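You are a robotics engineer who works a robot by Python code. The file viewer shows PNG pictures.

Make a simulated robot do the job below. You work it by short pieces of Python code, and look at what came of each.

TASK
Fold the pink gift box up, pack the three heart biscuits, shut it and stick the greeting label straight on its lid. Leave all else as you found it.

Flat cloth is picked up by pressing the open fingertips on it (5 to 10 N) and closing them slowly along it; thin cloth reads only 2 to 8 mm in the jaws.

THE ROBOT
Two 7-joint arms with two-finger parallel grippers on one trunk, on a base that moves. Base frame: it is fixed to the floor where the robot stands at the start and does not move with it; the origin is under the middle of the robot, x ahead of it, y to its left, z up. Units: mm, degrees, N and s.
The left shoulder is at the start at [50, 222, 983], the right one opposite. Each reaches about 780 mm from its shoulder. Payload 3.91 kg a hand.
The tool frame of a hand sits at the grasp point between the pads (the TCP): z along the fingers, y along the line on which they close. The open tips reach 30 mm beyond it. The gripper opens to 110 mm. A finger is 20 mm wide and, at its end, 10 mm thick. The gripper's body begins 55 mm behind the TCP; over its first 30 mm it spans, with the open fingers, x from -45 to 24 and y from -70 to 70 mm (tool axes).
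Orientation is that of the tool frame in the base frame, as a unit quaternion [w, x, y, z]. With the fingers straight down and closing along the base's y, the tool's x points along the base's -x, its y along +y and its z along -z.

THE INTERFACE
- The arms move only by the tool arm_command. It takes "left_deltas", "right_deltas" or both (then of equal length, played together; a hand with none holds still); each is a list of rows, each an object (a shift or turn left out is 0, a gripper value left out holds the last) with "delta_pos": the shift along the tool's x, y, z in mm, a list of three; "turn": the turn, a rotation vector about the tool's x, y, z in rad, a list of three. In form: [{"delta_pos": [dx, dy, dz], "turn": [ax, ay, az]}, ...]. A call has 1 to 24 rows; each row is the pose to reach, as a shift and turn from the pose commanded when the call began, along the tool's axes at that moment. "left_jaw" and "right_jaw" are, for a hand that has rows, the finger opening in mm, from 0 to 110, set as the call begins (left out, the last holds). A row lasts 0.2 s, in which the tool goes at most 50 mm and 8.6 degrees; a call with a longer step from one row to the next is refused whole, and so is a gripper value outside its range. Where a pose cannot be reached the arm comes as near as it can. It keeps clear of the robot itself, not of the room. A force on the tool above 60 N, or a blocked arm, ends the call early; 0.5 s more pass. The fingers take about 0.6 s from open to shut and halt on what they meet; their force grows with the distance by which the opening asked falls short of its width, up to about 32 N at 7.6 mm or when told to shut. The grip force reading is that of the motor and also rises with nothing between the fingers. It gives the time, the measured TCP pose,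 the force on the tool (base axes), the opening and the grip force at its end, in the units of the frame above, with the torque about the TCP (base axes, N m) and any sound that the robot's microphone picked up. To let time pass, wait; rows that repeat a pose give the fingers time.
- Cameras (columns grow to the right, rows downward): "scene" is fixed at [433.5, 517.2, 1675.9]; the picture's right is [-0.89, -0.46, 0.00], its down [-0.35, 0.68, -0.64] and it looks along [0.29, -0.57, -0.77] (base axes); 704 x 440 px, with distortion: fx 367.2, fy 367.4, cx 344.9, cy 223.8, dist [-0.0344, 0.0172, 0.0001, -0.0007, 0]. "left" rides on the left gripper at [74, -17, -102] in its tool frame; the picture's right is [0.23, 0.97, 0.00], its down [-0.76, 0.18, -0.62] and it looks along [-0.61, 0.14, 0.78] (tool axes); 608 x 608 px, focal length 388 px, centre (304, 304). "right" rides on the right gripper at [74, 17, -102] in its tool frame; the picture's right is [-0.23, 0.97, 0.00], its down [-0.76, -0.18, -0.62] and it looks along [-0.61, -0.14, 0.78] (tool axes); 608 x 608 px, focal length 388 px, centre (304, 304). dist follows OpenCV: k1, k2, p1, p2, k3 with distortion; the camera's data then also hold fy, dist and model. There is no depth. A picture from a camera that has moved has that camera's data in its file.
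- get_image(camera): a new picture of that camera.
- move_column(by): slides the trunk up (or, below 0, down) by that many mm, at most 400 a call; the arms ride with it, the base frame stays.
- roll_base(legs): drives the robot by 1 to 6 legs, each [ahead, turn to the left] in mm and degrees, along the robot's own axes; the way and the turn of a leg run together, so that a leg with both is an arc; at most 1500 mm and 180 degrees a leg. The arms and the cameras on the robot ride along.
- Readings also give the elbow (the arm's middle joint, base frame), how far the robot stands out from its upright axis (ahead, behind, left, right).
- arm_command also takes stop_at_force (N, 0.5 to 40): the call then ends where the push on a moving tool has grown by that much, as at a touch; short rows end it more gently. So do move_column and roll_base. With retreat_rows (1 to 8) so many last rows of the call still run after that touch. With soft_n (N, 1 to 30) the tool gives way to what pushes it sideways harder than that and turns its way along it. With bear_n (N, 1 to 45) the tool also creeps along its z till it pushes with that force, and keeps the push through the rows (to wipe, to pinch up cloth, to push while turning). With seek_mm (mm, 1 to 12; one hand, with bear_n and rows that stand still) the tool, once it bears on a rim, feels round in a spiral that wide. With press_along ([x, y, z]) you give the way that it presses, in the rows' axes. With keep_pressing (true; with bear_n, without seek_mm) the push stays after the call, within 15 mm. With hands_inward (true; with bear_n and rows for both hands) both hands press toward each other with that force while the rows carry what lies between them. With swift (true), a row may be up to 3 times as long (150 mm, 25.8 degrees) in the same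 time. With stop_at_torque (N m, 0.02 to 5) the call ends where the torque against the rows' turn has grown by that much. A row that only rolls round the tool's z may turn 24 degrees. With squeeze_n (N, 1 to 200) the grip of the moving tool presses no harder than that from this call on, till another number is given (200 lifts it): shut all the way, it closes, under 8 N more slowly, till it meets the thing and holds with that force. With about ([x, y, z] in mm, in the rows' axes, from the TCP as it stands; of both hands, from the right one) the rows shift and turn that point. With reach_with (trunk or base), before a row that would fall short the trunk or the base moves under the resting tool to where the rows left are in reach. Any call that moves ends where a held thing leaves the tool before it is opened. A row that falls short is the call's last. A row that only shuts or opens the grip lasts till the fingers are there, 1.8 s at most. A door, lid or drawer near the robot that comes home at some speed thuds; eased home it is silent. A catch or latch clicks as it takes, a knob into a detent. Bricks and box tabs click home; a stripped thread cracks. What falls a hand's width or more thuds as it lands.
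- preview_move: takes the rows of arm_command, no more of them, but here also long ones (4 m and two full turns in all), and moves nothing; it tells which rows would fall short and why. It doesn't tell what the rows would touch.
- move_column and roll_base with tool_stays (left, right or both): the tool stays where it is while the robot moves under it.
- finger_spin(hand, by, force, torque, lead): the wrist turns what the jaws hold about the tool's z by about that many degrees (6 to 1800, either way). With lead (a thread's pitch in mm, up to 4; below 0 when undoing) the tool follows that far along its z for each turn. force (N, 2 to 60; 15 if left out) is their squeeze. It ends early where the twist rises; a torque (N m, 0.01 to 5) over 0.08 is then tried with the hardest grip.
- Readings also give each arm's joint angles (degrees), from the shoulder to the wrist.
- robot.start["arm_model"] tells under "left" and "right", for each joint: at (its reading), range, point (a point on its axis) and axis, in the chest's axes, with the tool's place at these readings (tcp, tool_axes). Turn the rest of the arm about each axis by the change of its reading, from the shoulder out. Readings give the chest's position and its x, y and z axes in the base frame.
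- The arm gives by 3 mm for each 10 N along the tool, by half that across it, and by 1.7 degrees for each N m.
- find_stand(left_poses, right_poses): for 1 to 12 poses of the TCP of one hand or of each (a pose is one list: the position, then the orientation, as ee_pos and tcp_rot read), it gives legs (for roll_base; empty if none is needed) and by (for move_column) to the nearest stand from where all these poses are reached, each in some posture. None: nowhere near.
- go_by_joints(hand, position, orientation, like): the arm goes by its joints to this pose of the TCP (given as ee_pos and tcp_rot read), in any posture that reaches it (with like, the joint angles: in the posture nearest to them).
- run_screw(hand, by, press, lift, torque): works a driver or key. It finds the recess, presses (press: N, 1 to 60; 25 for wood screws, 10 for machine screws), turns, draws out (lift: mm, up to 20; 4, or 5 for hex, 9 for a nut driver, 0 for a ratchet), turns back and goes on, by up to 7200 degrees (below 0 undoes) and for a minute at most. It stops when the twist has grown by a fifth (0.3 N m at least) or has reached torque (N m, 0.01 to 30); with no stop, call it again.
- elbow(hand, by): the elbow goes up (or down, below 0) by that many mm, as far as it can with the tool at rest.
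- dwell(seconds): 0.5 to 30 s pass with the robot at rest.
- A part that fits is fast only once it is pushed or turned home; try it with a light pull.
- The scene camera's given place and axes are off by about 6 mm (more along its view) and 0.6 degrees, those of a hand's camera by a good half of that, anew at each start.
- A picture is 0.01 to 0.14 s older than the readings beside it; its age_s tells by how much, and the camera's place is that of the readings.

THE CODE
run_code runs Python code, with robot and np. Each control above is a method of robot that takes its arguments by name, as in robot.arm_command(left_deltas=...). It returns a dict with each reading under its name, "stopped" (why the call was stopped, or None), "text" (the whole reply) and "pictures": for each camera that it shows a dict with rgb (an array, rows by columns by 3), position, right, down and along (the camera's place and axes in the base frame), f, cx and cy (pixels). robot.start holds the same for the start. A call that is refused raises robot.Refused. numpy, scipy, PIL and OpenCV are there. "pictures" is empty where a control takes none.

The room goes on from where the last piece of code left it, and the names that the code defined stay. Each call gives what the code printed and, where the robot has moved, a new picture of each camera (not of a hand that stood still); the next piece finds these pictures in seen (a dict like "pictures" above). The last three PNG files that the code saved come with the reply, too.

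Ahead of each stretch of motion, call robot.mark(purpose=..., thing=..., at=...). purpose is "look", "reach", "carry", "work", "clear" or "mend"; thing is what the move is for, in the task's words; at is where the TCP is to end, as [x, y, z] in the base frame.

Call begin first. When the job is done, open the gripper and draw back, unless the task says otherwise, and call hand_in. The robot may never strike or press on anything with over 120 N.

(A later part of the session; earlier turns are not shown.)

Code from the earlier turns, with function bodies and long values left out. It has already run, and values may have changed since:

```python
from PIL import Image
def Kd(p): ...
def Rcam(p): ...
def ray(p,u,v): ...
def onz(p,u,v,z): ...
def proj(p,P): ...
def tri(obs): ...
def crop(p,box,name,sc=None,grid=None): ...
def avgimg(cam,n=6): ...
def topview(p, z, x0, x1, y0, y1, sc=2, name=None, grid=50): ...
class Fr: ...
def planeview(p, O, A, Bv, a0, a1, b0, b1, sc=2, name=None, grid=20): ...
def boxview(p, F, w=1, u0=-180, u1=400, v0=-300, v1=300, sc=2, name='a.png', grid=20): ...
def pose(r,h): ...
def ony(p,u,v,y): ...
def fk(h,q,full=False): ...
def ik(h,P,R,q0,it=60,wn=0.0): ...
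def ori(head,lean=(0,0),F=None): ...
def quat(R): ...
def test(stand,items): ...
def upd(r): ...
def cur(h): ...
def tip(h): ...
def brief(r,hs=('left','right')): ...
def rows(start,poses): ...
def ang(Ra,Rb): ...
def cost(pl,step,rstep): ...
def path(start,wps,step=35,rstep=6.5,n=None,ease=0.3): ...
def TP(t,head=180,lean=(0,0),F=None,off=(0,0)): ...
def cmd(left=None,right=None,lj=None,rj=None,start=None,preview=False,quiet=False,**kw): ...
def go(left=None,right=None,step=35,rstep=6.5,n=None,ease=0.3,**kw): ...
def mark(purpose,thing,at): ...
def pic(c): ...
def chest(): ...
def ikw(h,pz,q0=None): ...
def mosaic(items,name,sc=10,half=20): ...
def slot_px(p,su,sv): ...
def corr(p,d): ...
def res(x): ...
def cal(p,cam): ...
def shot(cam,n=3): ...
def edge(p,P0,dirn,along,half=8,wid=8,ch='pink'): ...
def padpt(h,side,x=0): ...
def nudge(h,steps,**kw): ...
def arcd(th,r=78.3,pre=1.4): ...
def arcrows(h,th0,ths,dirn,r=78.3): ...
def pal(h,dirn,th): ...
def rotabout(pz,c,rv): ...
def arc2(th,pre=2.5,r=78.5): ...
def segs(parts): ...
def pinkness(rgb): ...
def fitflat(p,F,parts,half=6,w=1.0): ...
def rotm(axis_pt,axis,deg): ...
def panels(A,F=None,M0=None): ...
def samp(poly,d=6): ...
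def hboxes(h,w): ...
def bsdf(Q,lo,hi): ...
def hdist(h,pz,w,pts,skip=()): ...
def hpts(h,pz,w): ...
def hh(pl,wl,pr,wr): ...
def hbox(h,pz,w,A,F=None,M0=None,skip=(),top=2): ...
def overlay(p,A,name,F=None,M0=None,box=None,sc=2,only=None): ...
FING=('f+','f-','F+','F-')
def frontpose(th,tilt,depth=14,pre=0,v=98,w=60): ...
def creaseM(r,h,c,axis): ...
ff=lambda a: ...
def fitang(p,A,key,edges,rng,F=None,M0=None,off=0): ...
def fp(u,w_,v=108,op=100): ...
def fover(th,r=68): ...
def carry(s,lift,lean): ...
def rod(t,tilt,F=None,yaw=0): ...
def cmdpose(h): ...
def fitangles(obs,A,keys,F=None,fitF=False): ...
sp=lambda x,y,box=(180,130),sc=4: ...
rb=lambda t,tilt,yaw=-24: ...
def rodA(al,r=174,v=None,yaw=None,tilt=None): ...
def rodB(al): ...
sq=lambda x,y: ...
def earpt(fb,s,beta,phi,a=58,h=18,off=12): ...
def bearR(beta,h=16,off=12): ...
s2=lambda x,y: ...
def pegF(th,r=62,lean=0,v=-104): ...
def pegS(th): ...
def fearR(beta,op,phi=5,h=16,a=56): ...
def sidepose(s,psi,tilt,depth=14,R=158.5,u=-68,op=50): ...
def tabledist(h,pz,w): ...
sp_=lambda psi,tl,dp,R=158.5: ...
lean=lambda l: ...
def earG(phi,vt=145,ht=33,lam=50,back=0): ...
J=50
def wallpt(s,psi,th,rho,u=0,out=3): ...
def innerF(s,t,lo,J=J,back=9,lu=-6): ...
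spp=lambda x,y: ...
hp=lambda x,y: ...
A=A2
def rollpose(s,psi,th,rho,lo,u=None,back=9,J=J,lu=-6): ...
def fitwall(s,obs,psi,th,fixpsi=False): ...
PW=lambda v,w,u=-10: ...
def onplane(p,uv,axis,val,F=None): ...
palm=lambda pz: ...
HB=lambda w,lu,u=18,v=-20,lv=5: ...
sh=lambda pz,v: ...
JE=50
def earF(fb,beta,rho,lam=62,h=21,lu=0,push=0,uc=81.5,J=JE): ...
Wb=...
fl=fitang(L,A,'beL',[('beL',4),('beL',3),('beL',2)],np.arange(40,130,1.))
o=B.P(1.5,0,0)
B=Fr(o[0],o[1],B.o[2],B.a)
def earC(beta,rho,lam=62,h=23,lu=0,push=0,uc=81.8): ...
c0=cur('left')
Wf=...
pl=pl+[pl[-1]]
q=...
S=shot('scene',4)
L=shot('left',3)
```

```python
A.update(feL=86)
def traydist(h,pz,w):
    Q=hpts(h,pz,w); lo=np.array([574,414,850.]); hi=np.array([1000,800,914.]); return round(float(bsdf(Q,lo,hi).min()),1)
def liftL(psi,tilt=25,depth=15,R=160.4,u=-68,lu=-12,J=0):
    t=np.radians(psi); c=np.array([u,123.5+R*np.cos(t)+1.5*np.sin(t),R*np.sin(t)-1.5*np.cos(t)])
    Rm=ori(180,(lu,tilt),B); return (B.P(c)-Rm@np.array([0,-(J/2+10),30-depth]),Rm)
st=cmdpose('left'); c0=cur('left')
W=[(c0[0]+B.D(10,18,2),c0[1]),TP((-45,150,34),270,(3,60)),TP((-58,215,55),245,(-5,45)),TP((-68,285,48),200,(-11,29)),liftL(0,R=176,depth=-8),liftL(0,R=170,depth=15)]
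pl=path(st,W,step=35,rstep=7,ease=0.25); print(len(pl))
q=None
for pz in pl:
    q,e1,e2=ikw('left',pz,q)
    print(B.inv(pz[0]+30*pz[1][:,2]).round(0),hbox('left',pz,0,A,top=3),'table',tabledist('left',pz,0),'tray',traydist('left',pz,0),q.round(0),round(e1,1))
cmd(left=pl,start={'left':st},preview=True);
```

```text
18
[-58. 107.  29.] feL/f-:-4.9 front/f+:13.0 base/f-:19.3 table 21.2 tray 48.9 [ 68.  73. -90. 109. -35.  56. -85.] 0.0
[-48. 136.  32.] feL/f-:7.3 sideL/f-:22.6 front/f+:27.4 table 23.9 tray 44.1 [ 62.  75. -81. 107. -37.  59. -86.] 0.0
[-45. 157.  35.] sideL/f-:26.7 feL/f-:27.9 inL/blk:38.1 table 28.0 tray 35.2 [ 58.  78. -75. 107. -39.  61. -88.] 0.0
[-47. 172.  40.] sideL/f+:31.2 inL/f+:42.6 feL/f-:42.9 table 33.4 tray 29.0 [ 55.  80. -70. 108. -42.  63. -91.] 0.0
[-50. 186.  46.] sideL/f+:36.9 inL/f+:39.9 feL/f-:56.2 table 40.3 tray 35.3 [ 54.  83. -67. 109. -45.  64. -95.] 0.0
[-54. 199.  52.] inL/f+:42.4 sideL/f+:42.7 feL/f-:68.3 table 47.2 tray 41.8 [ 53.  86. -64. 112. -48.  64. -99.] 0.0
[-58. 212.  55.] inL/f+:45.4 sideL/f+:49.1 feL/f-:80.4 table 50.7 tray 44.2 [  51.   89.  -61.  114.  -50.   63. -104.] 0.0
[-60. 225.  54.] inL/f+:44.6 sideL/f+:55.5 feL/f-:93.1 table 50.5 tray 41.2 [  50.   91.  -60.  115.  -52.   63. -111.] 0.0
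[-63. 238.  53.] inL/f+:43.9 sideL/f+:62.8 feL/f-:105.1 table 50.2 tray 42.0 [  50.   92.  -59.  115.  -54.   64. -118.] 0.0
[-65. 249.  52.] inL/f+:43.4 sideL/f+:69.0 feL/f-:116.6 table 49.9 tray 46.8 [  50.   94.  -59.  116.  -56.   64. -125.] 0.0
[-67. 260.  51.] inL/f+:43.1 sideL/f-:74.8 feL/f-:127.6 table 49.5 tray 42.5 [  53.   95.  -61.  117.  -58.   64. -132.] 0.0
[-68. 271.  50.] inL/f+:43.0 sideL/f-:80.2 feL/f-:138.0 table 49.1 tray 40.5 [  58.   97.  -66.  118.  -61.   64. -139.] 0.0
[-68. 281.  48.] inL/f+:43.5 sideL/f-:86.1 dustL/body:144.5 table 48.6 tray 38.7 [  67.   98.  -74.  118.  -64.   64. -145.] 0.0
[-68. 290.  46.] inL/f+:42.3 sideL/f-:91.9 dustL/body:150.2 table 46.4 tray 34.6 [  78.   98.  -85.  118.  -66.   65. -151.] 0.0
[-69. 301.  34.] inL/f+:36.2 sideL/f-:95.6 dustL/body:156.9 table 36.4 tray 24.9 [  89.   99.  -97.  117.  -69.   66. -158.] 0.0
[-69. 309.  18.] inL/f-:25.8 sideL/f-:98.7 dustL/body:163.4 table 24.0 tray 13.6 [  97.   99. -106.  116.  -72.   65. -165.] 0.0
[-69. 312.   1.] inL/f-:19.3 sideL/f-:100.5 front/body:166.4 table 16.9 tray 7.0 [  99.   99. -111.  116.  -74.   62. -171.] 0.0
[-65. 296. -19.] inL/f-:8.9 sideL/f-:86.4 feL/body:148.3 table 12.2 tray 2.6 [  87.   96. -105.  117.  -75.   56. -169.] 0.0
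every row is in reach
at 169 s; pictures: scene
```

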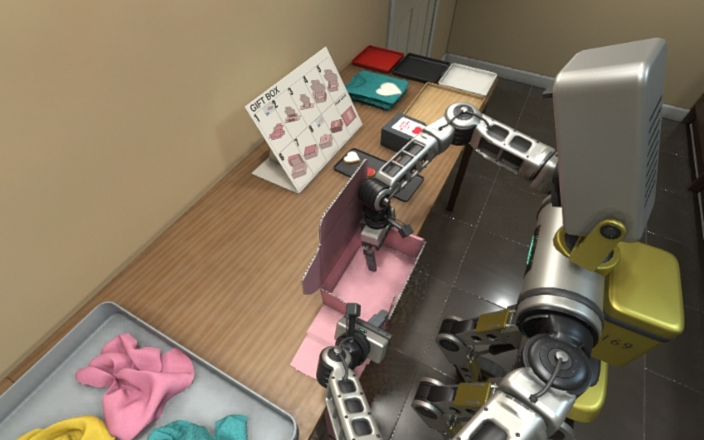

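```python
def liftL(psi,tilt=25,depth=15,R=160.4,u=-68,lu=-20,J=0,head=180):
    t=np.radians(psi); c=np.array([u,123.5+R*np.cos(t)+1.5*np.sin(t),R*np.sin(t)-1.5*np.cos(t)])
    Rm=ori(head,(lu,tilt),B); return (B.P(c)-Rm@np.array([0,-(J/2+10),30-depth]),Rm)
for hd in (180,186,192):
    pz=liftL(0,head=hd); print(hd,'y axis',(B.R.T@pz[1][:,1]).round(2),'table',tabledist('left',pz,0),'tray',traydist('left',pz,0),ikw('left',pz)[0].round())
W=[(c0[0]+B.D(10,18,2),c0[1]),TP((-45,150,34),270,(3,60)),TP((-58,215,52),245,(-8,45)),TP((-70,282,42),206,(-17,29)),liftL(0,R=173,depth=-6,head=188),liftL(0,R=169,depth=15,head=185)]
pl=path(st,W,step=35,rstep=7.2,ease=0.2); print(len(pl))
q=None
for pz in pl[-8:]:
    q,e1,e2=ikw('left',pz,q)
    print(B.inv(pz[0]+30*pz[1][:,2]).round(0),hbox('left',pz,0,A,top=2),'table',tabledist('left',pz,0),'tray',traydist('left',pz,0),q.round(0),round(e1,1))
cmd(left=pl,start={'left':st},preview=True);
```

```text
180 y axis [ 0.07  0.91 -0.41] table 10.0 tray 11.3 [  86.  100. -107.  122.  -80.   46. -168.]
186 y axis [-0.02  0.89 -0.45] table 11.4 tray 18.9 [  82.  100. -103.  122.  -80.   45. -162.]
192 y axis [-0.12  0.87 -0.47] table 11.5 tray 23.6 [  79.  100. -100.  123.  -79.   44. -156.]
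17
[-66. 251.  48.] inL/f+:39.6 sideL/f+:65.8 table 47.1 tray 49.7 [  83.   97.  -92.  120.  -60.   60. -124.] 0.0
[-68. 262.  46.] inL/f+:38.8 sideL/f-:71.7 table 46.5 tray 48.3 [  77.   99.  -86.  121.  -63.   59. -131.] 0.0
[-70. 272.  44.] inL/f+:37.9 sideL/f-:76.9 table 45.6 tray 47.2 [  77.  100.  -86.  122.  -65.   58. -137.] 0.0
[-70. 282.  42.] inL/f+:36.7 sideL/f-:82.7 table 44.4 tray 46.9 [  81.  102.  -89.  123.  -68.   57. -143.] 0.0
[-71. 293.  34.] inL/f+:31.7 sideL/f-:87.6 table 38.1 tray 41.3 [  87.  103.  -96.  123.  -71.   57. -150.] 0.0
[-71. 303.  19.] inL/f-:23.3 sideL/f-:91.8 table 27.2 tray 33.7 [  93.  104. -104.  122.  -74.   56. -157.] 0.0
[-71. 308.   2.] inL/f-:14.5 sideL/f-:94.8 table 19.9 tray 27.8 [  96.  104. -110.  121.  -77.   54. -163.] 0.0
[-63. 295. -19.] inL/f-:8.3 sideL/f-:84.5 table 11.4 tray 17.5 [  87.  100. -107.  121.  -79.   47. -165.] 0.0
every row is in reach
at 169 s; pictures: scene
```

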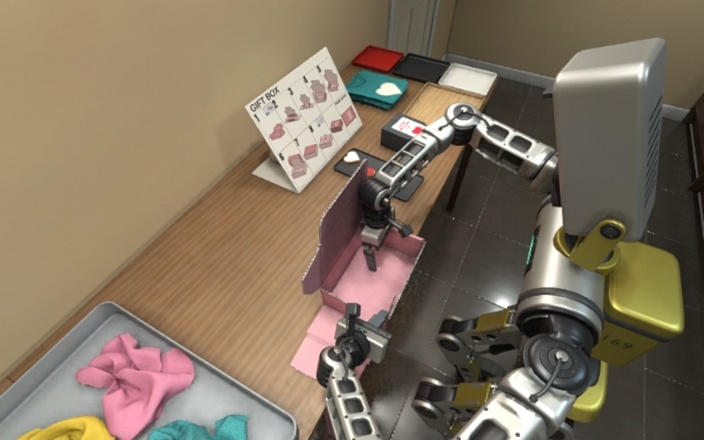

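```python
mark('reach','left side flap of the pink gift box',W[-1])
r=cmd(left=pl,start={'left':st})
S=shot('scene',4); L=shot('left',4)
overlay(S,A,'s.png',box=(270,170,440,430),sc=5); overlay(L,A,'l.png',sc=2)
```

```text
t=173.2 stopped=None
  left: tipB=[-60.5 294.  -19.6] zB=[ 0.313 -0.426 -0.849] head=-171.5 F_B=[-0.8 -0.3 -0.1] T_B=[-0.01  0.02  0.03] w=0.0 g=25.0 q=[89, 100, -109, 120, -78, 48, -166]
  right: tipB=[ 17.  -85.8   3.8] zB=[-0.149 -0.035 -0.988] head=-179.1 F_B=[-2.8 -1.5 26. ] T_B=[1.43 0.01 0.18] w=109.3 g=0.0 q=[97, 17, -106, 89, -76, 81, -111]
  > left joints allow a turn about the tool's z of: [0.0, -330.0]
at 173 s; pictures: scene, left, s.png, l.png
```

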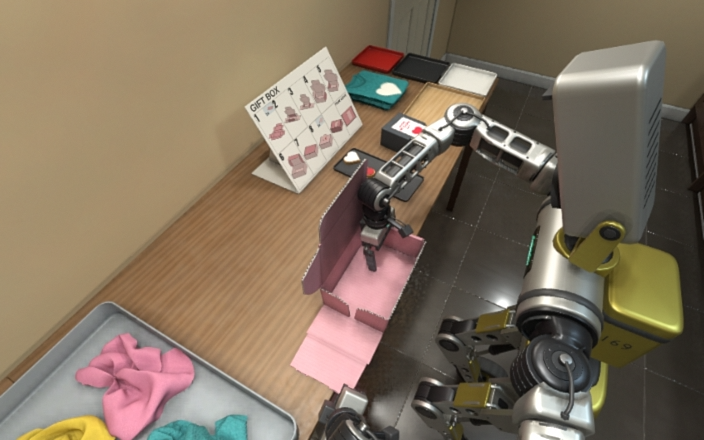

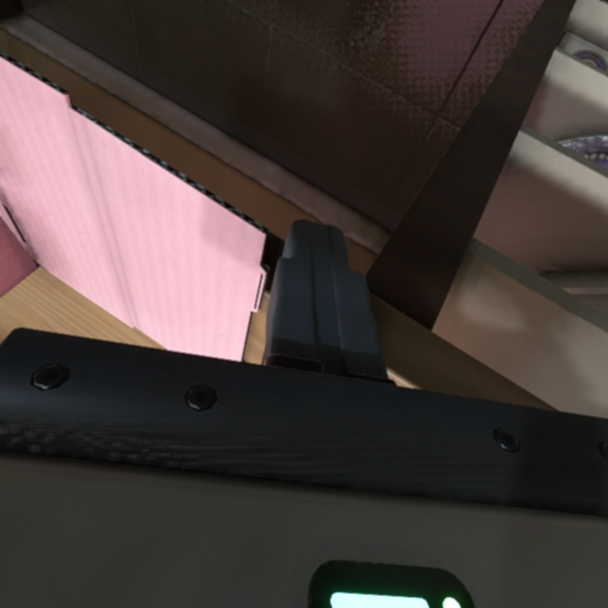

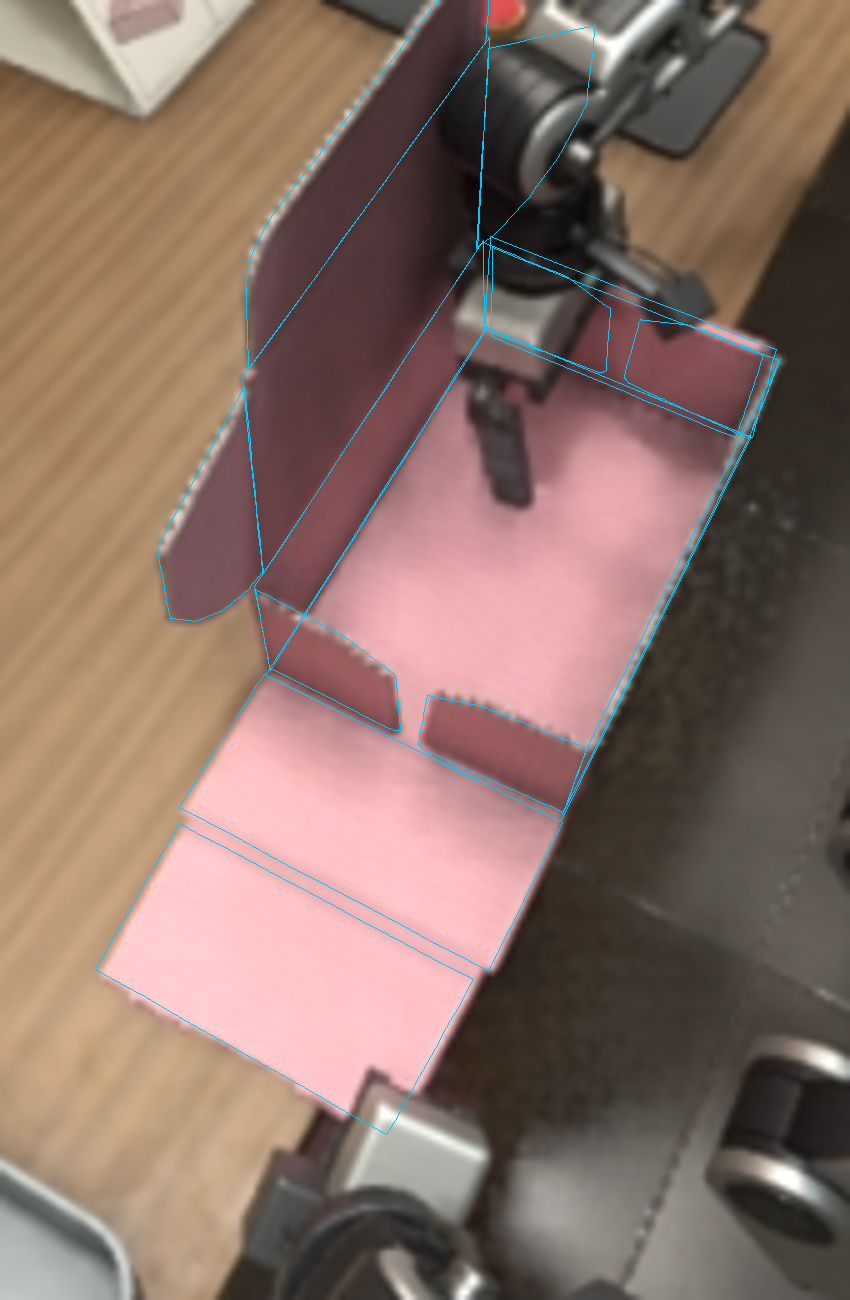

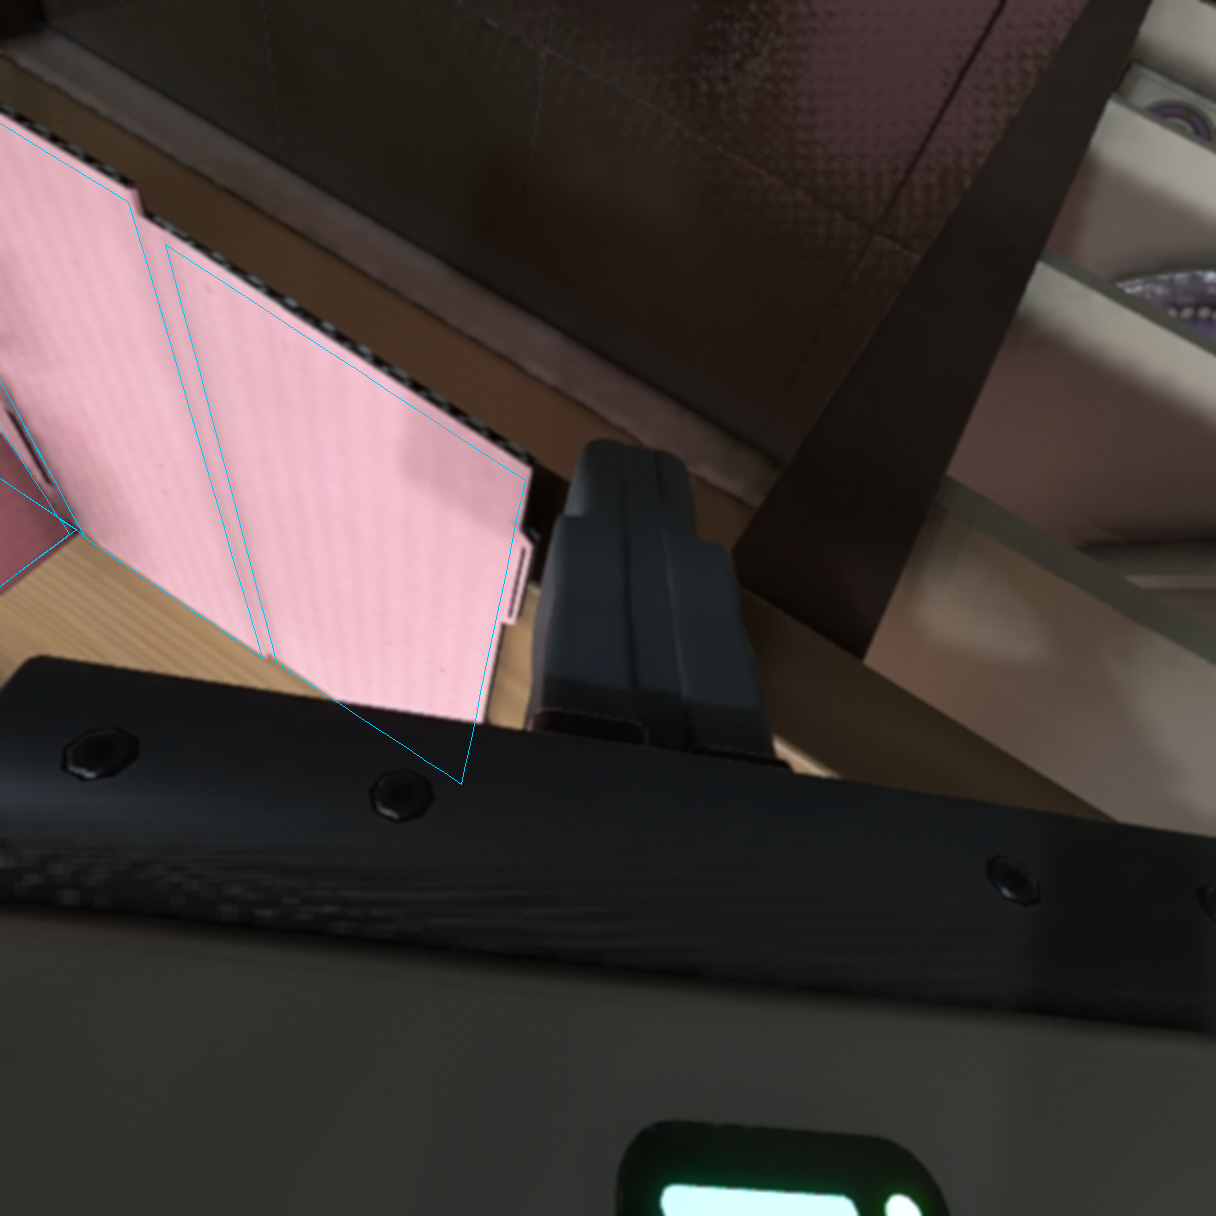

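```python
W=[liftL(0.6,R=160,depth=16,u=-69,head=185)]+[liftL(a,t,d,R=158.6,u=-69,head=hd) for a,t,d,hd in ((4,25,16,185),(10,25,16,185),(18,25,16,185),(28,25,16,185),(38,25,16,184.5),(47,25,15,184))]
pl=[W[0]]+path(W[0],W[1:],n=10,ease=0.45)
for pz in pl: print(B.inv(pz[0]+30*pz[1][:,2]).round(0),'table',tabledist('left',pz,0),'tray',traydist('left',pz,0),ikw('left',pz)[0].round())
mark('work','left side wall of the pink gift box: raise',W[-1])
r=cmd(left=pl)
S=shot('scene',4); L=shot('left',4)
A.update(sideL=47,inL=0,feL=88,beL=89)
overlay(S,A,'s.png',box=(270,170,440,430),sc=5); overlay(L,A,'l.png',sc=2)
```

```text
[-64. 286. -18.] table 12.0 tray 18.3 [  83.  100. -103.  123.  -80.   46. -162.]
[-64. 284. -10.] table 12.0 tray 18.4 [  84.  101. -103.  124.  -80.   47. -162.]
[-64. 283.  -1.] table 12.3 tray 18.4 [  86.  101. -102.  124.  -79.   49. -161.]
[-64. 282.  12.] table 16.9 tray 18.8 [  89.  102. -102.  125.  -79.   52. -160.]
[-64. 278.  28.] table 30.1 tray 27.0 [  91.  102. -100.  127.  -78.   55. -158.]
[-64. 271.  45.] table 46.3 tray 41.3 [  92.  102.  -98.  128.  -78.   58. -155.]
[-64. 263.  61.] table 62.0 tray 56.5 [  93.  101.  -95.  129.  -77.   60. -152.]
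[-64. 254.  75.] table 74.9 tray 70.6 [  93.  101.  -92.  131.  -76.   62. -150.]
[-64. 247.  85.] table 84.8 tray 82.1 [  93.  100.  -90.  132.  -76.   63. -147.]
[-64. 241.  92.] table 91.7 tray 90.7 [  94.   99.  -88.  132.  -76.   64. -146.]
[-64. 236.  98.] table 97.0 tray 97.4 [  94.   98.  -87.  133.  -75.   65. -144.]
t=175.9 stopped=None
  left: tipB=[-66.1 235.3  95.8] zB=[ 0.333 -0.41  -0.849] head=-171.5 F_B=[ 1.3  1.2 -0.4] T_B=[0.01 0.   0.02] w=0.0 g=24.1 q=[102, 99, -96, 133, -77, 65, -143]
  right: tipB=[ 17.1 -85.6   3.7] zB=[-0.147 -0.035 -0.989] head=-179.1 F_B=[-4.5 -4.1 28.5] T_B=[1.49 0.02 0.2 ] w=109.0 g=0.0 q=[96, 17, -106, 89, -76, 81, -111]
  > left joints allow a turn about the tool's z of: [20.0, -310.0]
at 176 s; pictures: scene, left, s.png, l.png
```

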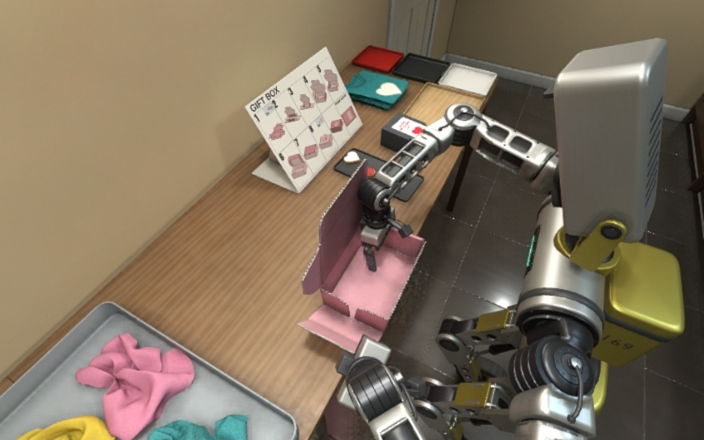

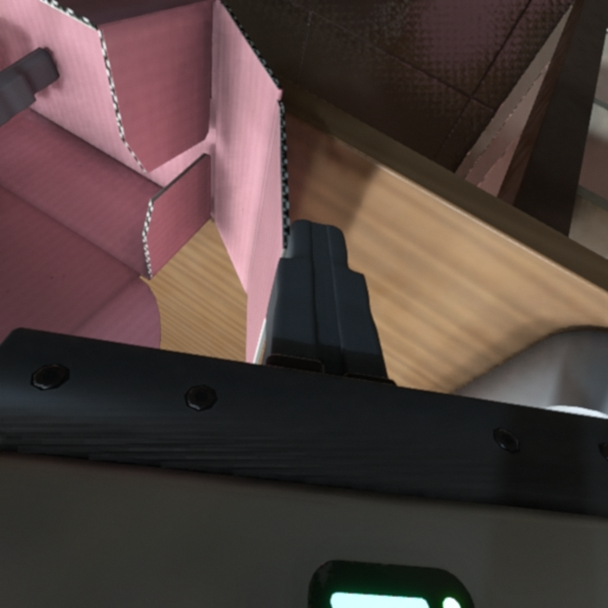

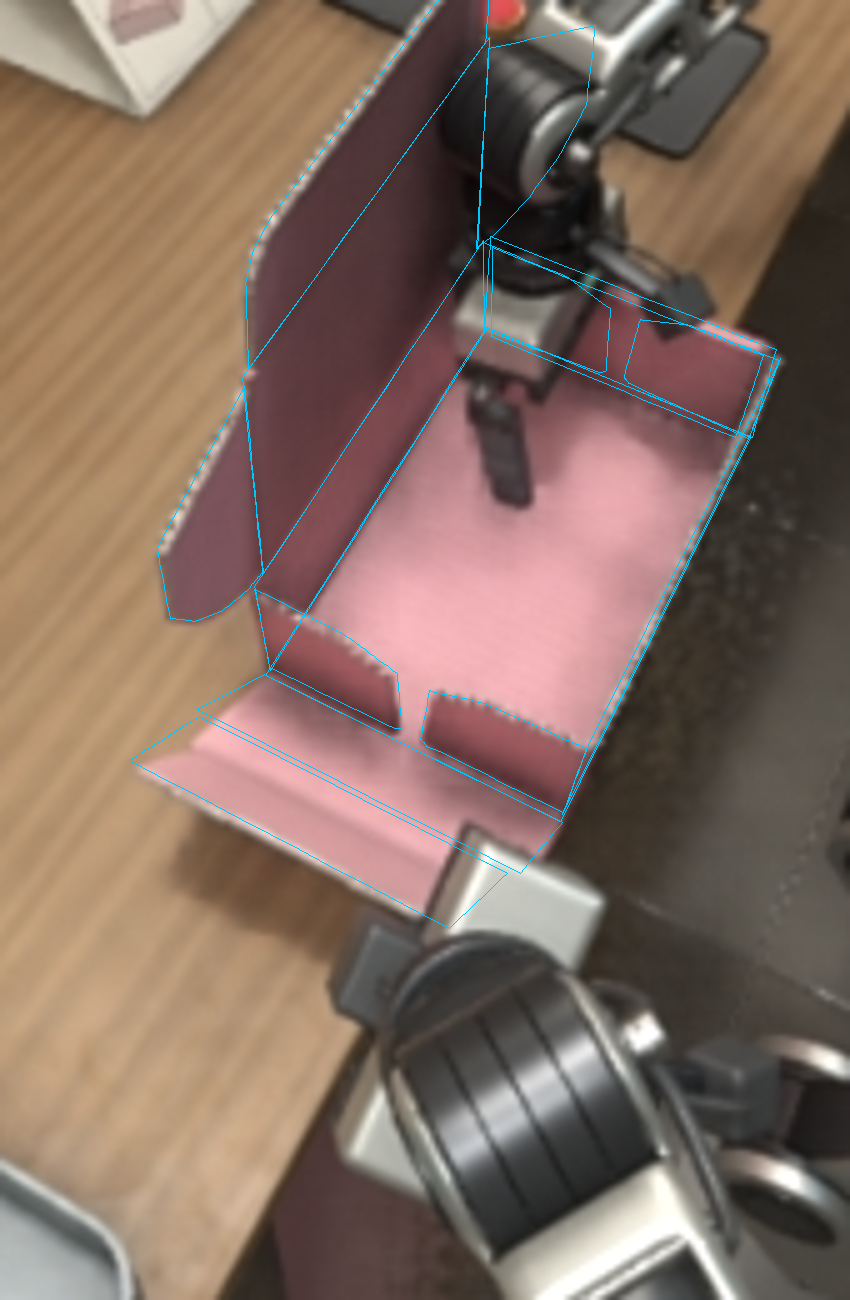

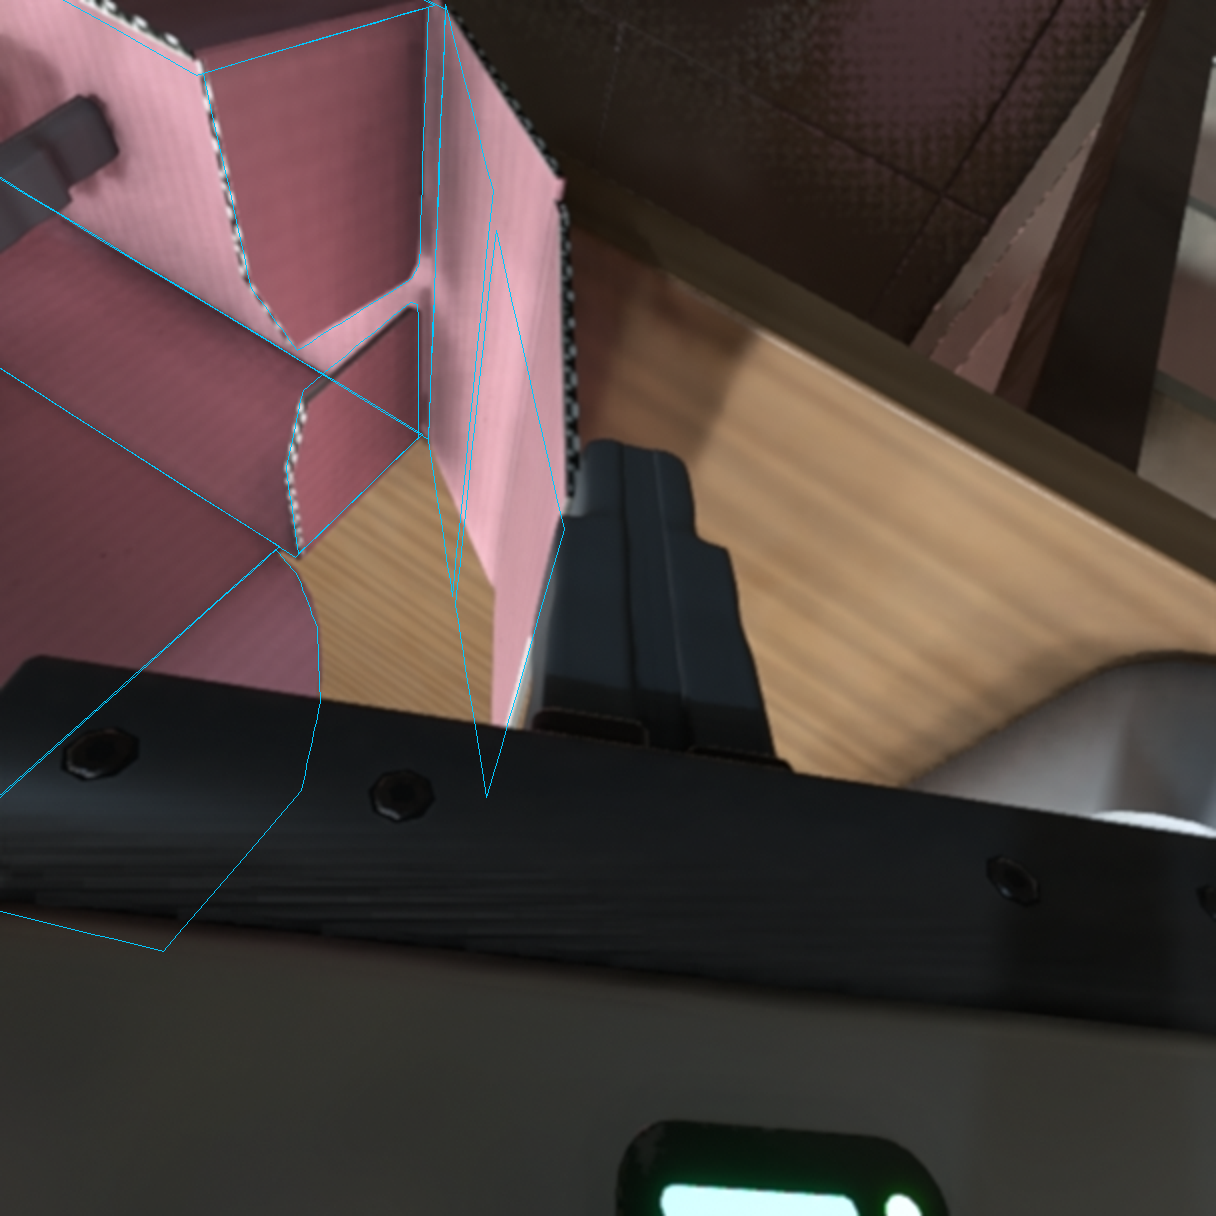

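```python
def rollL(psi,th,rho,lo,u,lu,back=9,xo=0):
    t=wallpt(1,psi,th,rho,u); ex=max(0,(90-psi-th)-lo); a=np.radians(psi+th)
    t=t+(82-rho)*np.sin(np.radians(ex))*np.array([0,np.sin(a),-np.cos(a)])
    return TP(t,180+np.degrees(np.sin(np.radians(-lu))*np.radians(lo))/2,(lu,lo),off=(xo,-(J/2+back)))
c0=cur('left'); print('corner after opening',B.inv(c0[0]+c0[1]@np.array([0,-34,30])).round(1))
W=[rollL(58,19,64,24,-63,-17),rollL(68,16,64,22,-56,-13),rollL(79,14,65,19,-45,-10),rollL(89,16,65,16,-33,-9),rollL(90,28,63,13,-22,-9),rollL(90,42,60,10,-14,-10,xo=4),rollL(90,56,57,7,-9,-12,xo=7)]
pl=path(c0,W,n=13,ease=0.3); q=None
for pz in pl:
    q,e1,e2=ikw('left',pz,q)
    print(B.inv(pz[0]+pz[1]@np.array([0,-34,30])).round(0),B.inv(pz[0]+pz[1]@np.array([0,25,30])).round(0),(B.R.T@pz[1][:,1]).round(2),hbox('left',pz,J,{**A,'sideL':90,'inL':56},skip=FING,top=2),hh(pz,J,cur('right'),110)[0],q.round(0),round(e1,1))
cmd(left=pl,preview=True);
```

```text
corner after opening [-66.2 204.7 110.6]
[-66. 198. 117.] [-66. 252.  92.] [ 0.    0.9  -0.43] dustL/body:137.3 inL/body:143.2 220.7 [  94.   97.  -86.  133.  -76.   66. -142.] 0.0
[-65. 191. 124.] [-64. 245.  99.] [ 0.    0.91 -0.42] dustL/body:134.1 inL/body:144.5 213.3 [  89.   95.  -80.  133.  -75.   68. -140.] 0.0
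[-63. 182. 130.] [-63. 236. 106.] [ 0.    0.91 -0.41] dustL/body:130.3 inL/body:144.4 204.2 [  86.   92.  -74.  133.  -75.   70. -137.] 0.0
[-59. 171. 135.] [-59. 225. 112.] [ 0.    0.92 -0.39] dustL/body:123.0 lid/body:135.0 192.5 [  83.   87.  -70.  131.  -75.   74. -134.] 0.0
[-54. 158. 139.] [-54. 213. 117.] [ 0.    0.93 -0.37] dustL/body:114.2 lid/body:120.8 178.6 [  83.   82.  -68.  130.  -75.   78. -130.] 0.0
[-48. 145. 143.] [-48. 200. 123.] [ 0.    0.94 -0.34] dustL/blk:104.5 lid/body:107.1 163.5 [  87.   76.  -70.  128.  -76.   82. -126.] 0.0
[-41. 130. 144.] [-41. 186. 126.] [ 0.    0.95 -0.31] dustL/blk:95.3 tuck/body:95.4 147.4 [  93.   72.  -76.  127.  -77.   83. -123.] 0.0
[-35. 115. 144.] [-35. 172. 127.] [ 0.    0.96 -0.28] dustL/blk:86.4 tuck/body:86.9 131.4 [  98.   67.  -81.  126.  -77.   83. -120.] 0.0
[-27. 103. 141.] [-27. 161. 126.] [ 0.    0.97 -0.25] tuck/blk:71.2 lid/blk:74.8 117.7 [ 102.   63.  -86.  124.  -78.   82. -118.] 0.0
[-18.  94. 135.] [-18. 152. 123.] [ 0.    0.98 -0.21] tuck/blk:58.1 lid/blk:61.7 106.8 [ 104.   59.  -89.  123.  -80.   82. -116.] 0.0
[-10.  88. 129.] [-10. 146. 118.] [ 0.    0.98 -0.18] tuck/blk:49.1 lid/blk:52.2 99.4 [ 105.   56.  -91.  122.  -82.   82. -114.] 0.0
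[ -5.  83. 123.] [ -5. 142. 114.] [ 0.    0.99 -0.15] tuck/blk:45.6 lid/blk:48.2 93.6 [ 105.   54.  -93.  122.  -84.   81. -112.] 0.0
[ -2.  81. 118.] [ -2. 139. 111.] [ 0.    0.99 -0.12] tuck/blk:44.6 lid/blk:46.0 89.2 [ 106.   53.  -94.  122.  -86.   81. -111.] 0.0
every row is in reach
at 176 s; pictures: scene
```

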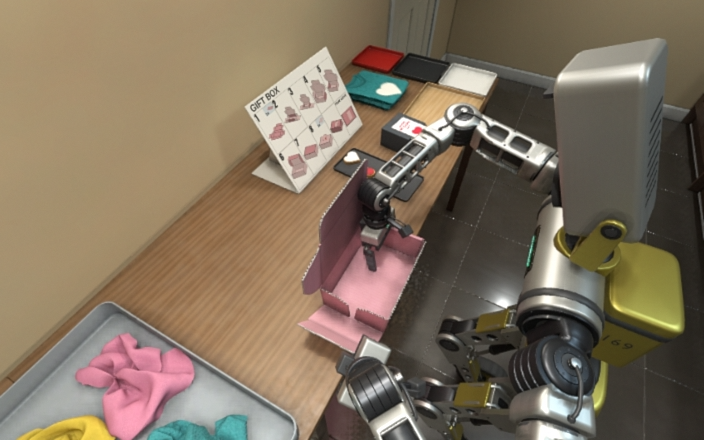

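```python
mark('work','left side wall of the pink gift box: up and over',W[-1])
r=cmd(left=pl,lj=J)
S=shot('scene',4); L=shot('left',4); R_=shot('right',3)
A.update(sideL=90,inL=56,feL=90,beL=90)
overlay(S,A,'s.png',box=(270,170,440,430),sc=5); overlay(L,A,'l.png',sc=2)
```

```text
t=178.9 stopped=None
  left: tipB=[ -3.1 114.2 115.1] zB=[ 0.206 -0.126 -0.97 ] head=-178.6 F_B=[-1.   1.1  2.5] T_B=[-0.09  0.05 -0.03] w=50.2 g=0.0 q=[108, 53, -96, 122, -84, 80, -111]
  right: tipB=[ 17.1 -85.7   3.7] zB=[-0.147 -0.035 -0.989] head=-179.1 F_B=[-4.  -3.6 27.2] T_B=[ 1.45 -0.03  0.21] w=109.1 g=0.0 q=[96, 17, -106, 89, -76, 81, -111]
  > left joints allow a turn about the tool's z of: [60.0, -280.0]
at 179 s; pictures: scene, left, s.png, l.png
```

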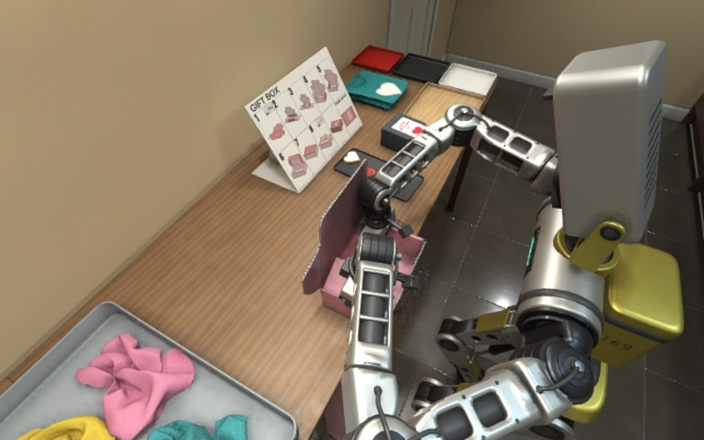

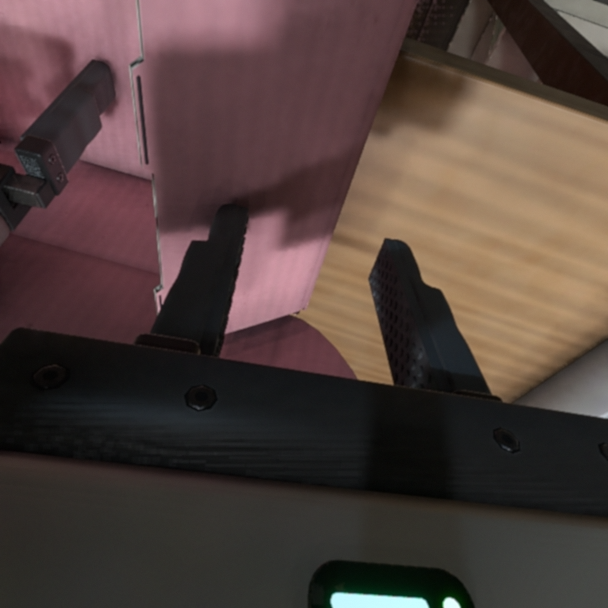

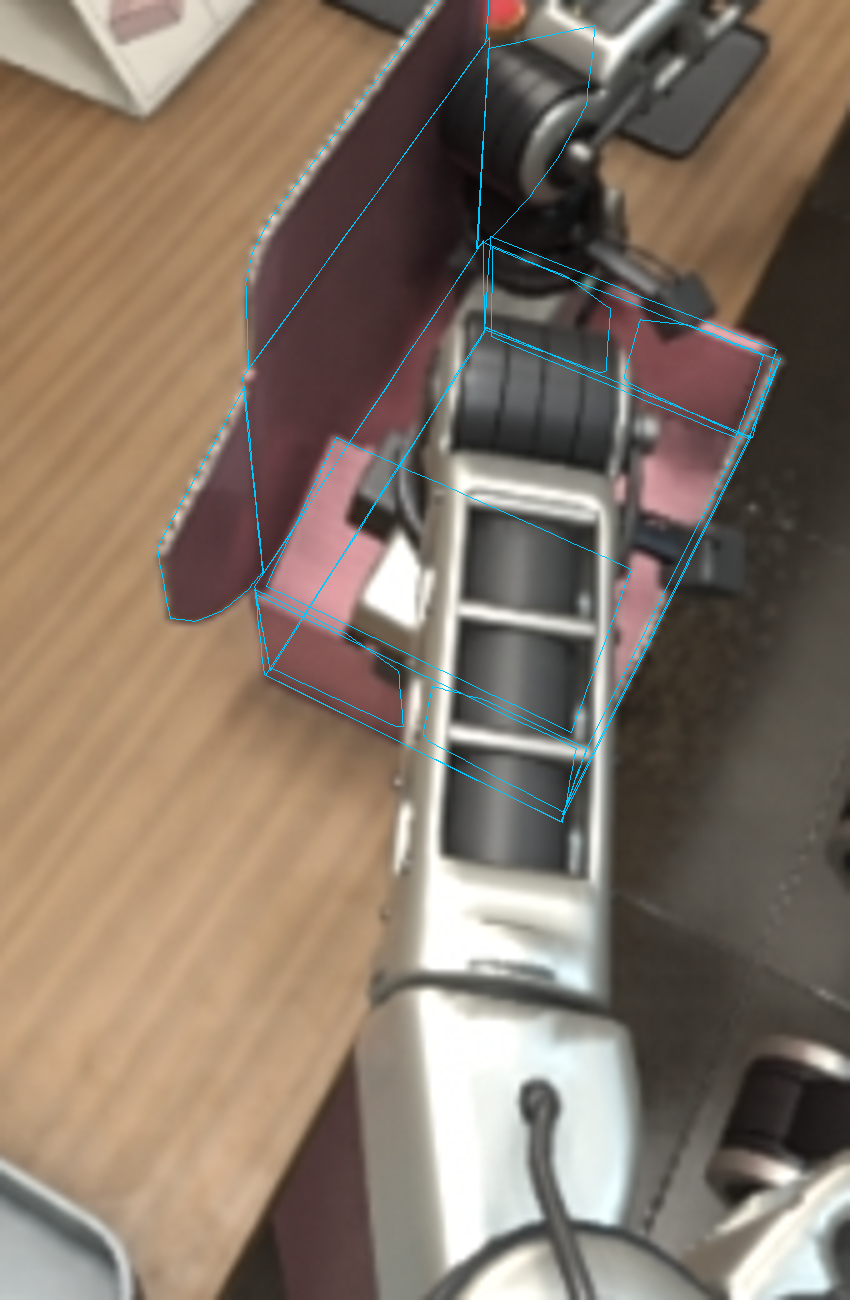

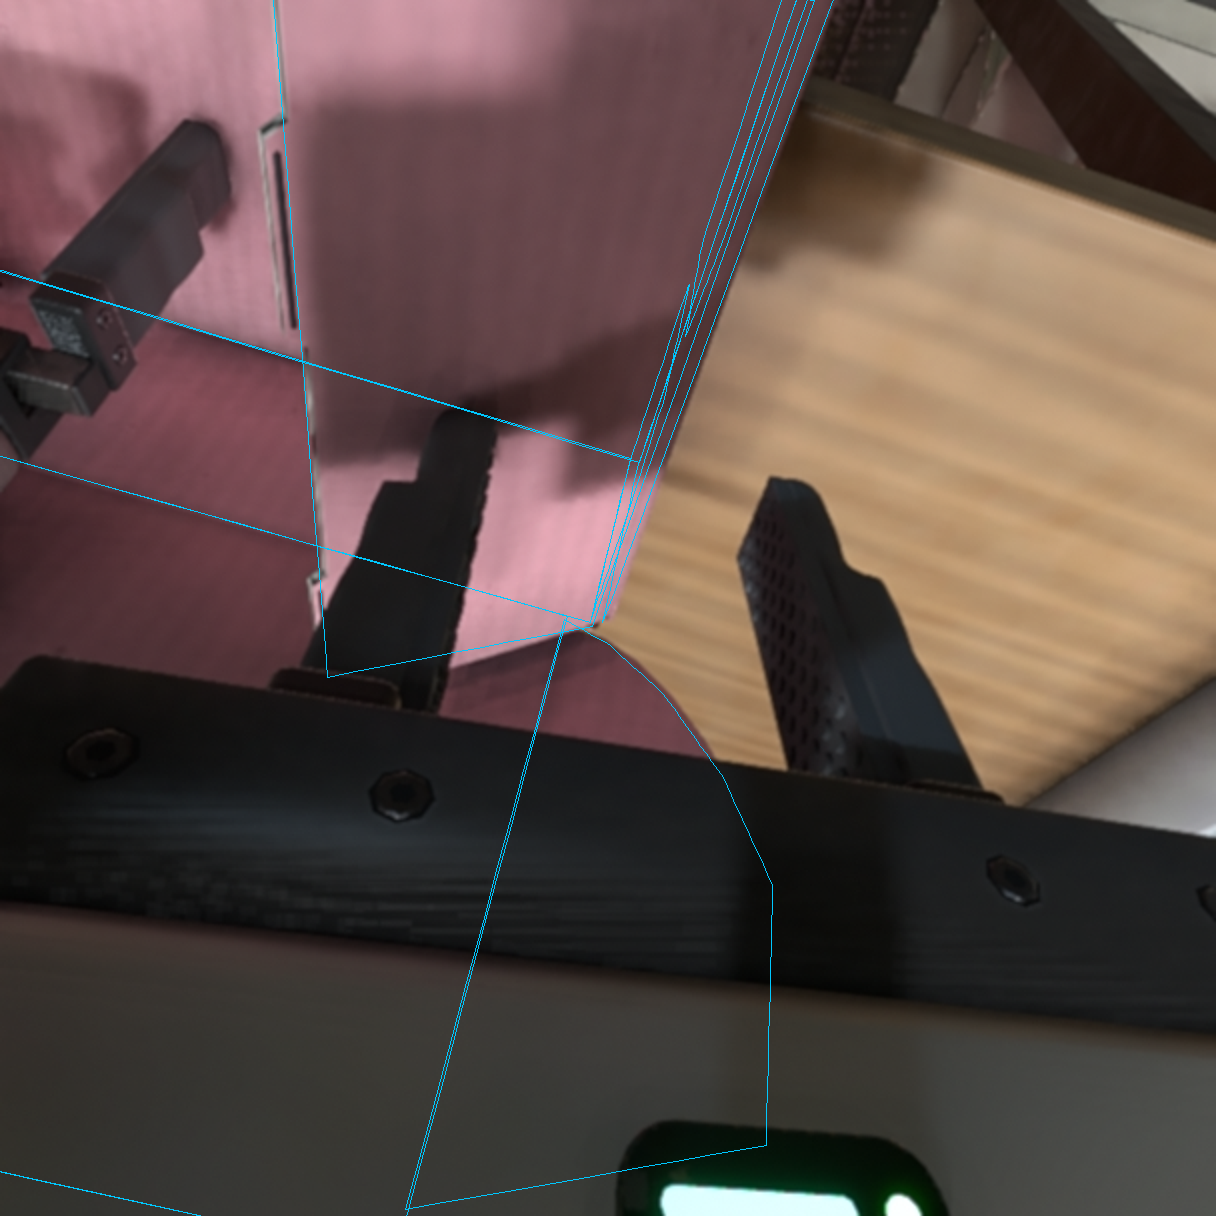

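```python
PWL=lambda v,w,u,lu:TP((u,v,w),180,(lu,0))
W=[rollL(90,72,54,5,-6,-14,8,8),rollL(90,90,50.5,2,-4,-16,5,8),rollL(90,110,48.5,0,-2,-18,.5,8),rollL(90,125,53.5,0,0,-20,.5,8),rollL(90,138,60.5,0,2,-21,.5,8),PWL(110,34,11,-22),PWL(115,29,12,-22.5)]
pl=path(cur('left'),W,n=12,ease=0.2); q=None
for pz in pl:
    q,e1,e2=ikw('left',pz,q)
    print(B.inv(pz[0]+pz[1]@np.array([8,-25,30])).round(1),B.inv(pz[0]+pz[1]@np.array([8,25,30])).round(1),hbox('left',pz,J,{**A,'inL':140},skip=FING,top=2),hh(pz,J,cur('right'),110)[0],q.round(0),round(e1,1))
```

```text
[ -8.5  86.5 110.4] [ -8.4 136.2 104.8] tuck/blk:45.0 lid/blk:45.6 84.9 [ 106.   52.  -95.  122.  -87.   81. -110.] 0.0
[ -6.4  84.1 104.1] [ -6.4 133.9  99.4] tuck/blk:45.2 lid/blk:45.3 77.4 [ 105.   51.  -95.  123.  -89.   81. -108.] 0.0
[-5.3 82.2 97.9] [ -5.3 132.1  94.2] lid/blk:46.2 dustL/blk:46.2 70.3 [ 105.   50.  -96.  123.  -91.   81. -107.] 0.0
[-4.5 80.7 91.6] [ -4.5 130.6  89.1] lid/blk:47.4 dustL/blk:47.4 63.2 [ 105.   49.  -97.  124.  -93.   81. -105.] 0.0
[-3.4 79.2 83.4] [ -3.4 129.2  82.2] lid/blk:48.9 dustL/blk:48.9 55.5 [ 105.   48.  -98.  125.  -96.   81. -104.] 0.0
[-2.1 78.2 73.2] [ -2.1 128.2  73.1] lid/blk:50.6 dustL/blk:50.6 48.0 [ 104.   47.  -99.  125.  -99.   81. -102.] 0.0
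[-0.7 78.  63.2] [ -0.7 128.   63.2] dustL/blk:52.5 lid/blk:52.6 45.0 [ 102.   47.  -99.  126. -103.   81. -100.] 0.0
[ 0.7 78.3 53.5] [  0.7 128.3  53.5] inL/body:46.9 sideL/body:49.2 44.3 [ 100.   47. -100.  127. -106.   80.  -99.] 0.0
[ 2.  79.5 44.8] [  2.  129.5  44.8] inL/body:37.7 sideL/body:40.0 45.5 [  98.   48. -100.  127. -109.   80.  -99.] 0.0
[ 2.8 81.8 37.1] [  2.8 131.8  37.1] inL/body:29.5 sideL/body:31.8 47.8 [  96.   48. -100.  128. -111.   80.  -99.] 0.0
[ 3.6 85.2 30.7] [  3.6 135.2  30.7] inL/body:22.8 sideL/body:25.1 51.2 [  95.   49.  -99.  128. -113.   79.  -99.] 0.0
[ 4.6 90.  25.9] [  4.6 140.   25.9] inL/body:17.6 sideL/body:19.9 56.1 [  93.   50.  -99.  128. -115.   79.  -99.] 0.0
at 179 s; pictures: none, as the robot has not moved
```

```python
mark('work','left inner wall of the pink gift box: over the ears',W[-1])
r=cmd(left=pl)
L=shot('left',2); Image.fromarray(L['rgb'].astype(np.uint8)).resize((912,912)).save('l0.png')
if not r['stopped'] and np.linalg.norm(r['left_ft_force'])<8:
    mark('work','left inner wall of the pink gift box: press out against the ears',PWL(120,20,12,-22.5))
    r=cmd(left=[PWL(119,25,12,-22.5),PWL(120,22,12,-22.5),PWL(120,21,12,-22.5)],lj=0,squeeze_n=9)
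L=shot('left',3); Image.fromarray(L['rgb'].astype(np.uint8)).resize((912,912)).save('l.png')
```

```text
t=181.6 stopped=None
  left: tipB=[ 13.9 115.8  29.4] zB=[ 0.386  0.003 -0.922] head=-179.9 F_B=[-0.9 -0.1  2.4] T_B=[-0.12  0.01 -0.03] w=50.5 g=0.2 q=[99, 49, -106, 128, -114, 75, -97]
  right: tipB=[ 17.1 -85.7   3.6] zB=[-0.147 -0.035 -0.989] head=-179.1 F_B=[-3.7 -3.6 26.9] T_B=[1.47 0.   0.15] w=109.2 g=0.1 q=[96, 17, -106, 89, -76, 81, -111]
  > left joints allow a turn about the tool's z of: [80.0, -280.0]
t=182.7 stopped=None
  left: tipB=[ 12.4 119.2  19.9] zB=[ 0.385  0.003 -0.923] head=-179.9 F_B=[-1.5 -2.3  1. ] T_B=[-0.13 -0.01 -0.04] w=39.4 g=1.2 q=[98, 50, -107, 128, -115, 74, -97]
  right: tipB=[ 17.2 -85.7   3.6] zB=[-0.147 -0.035 -0.989] head=-179.1 F_B=[-3.2 -3.  27.4] T_B=[ 1.48 -0.03  0.19] w=109.2 g=0.0 q=[96, 17, -106, 89, -76, 81, -111]
  > left joints allow a turn about the tool's z of: [90.0, -300.0]
at 184 s; pictures: scene, left, l0.png, l.png
```

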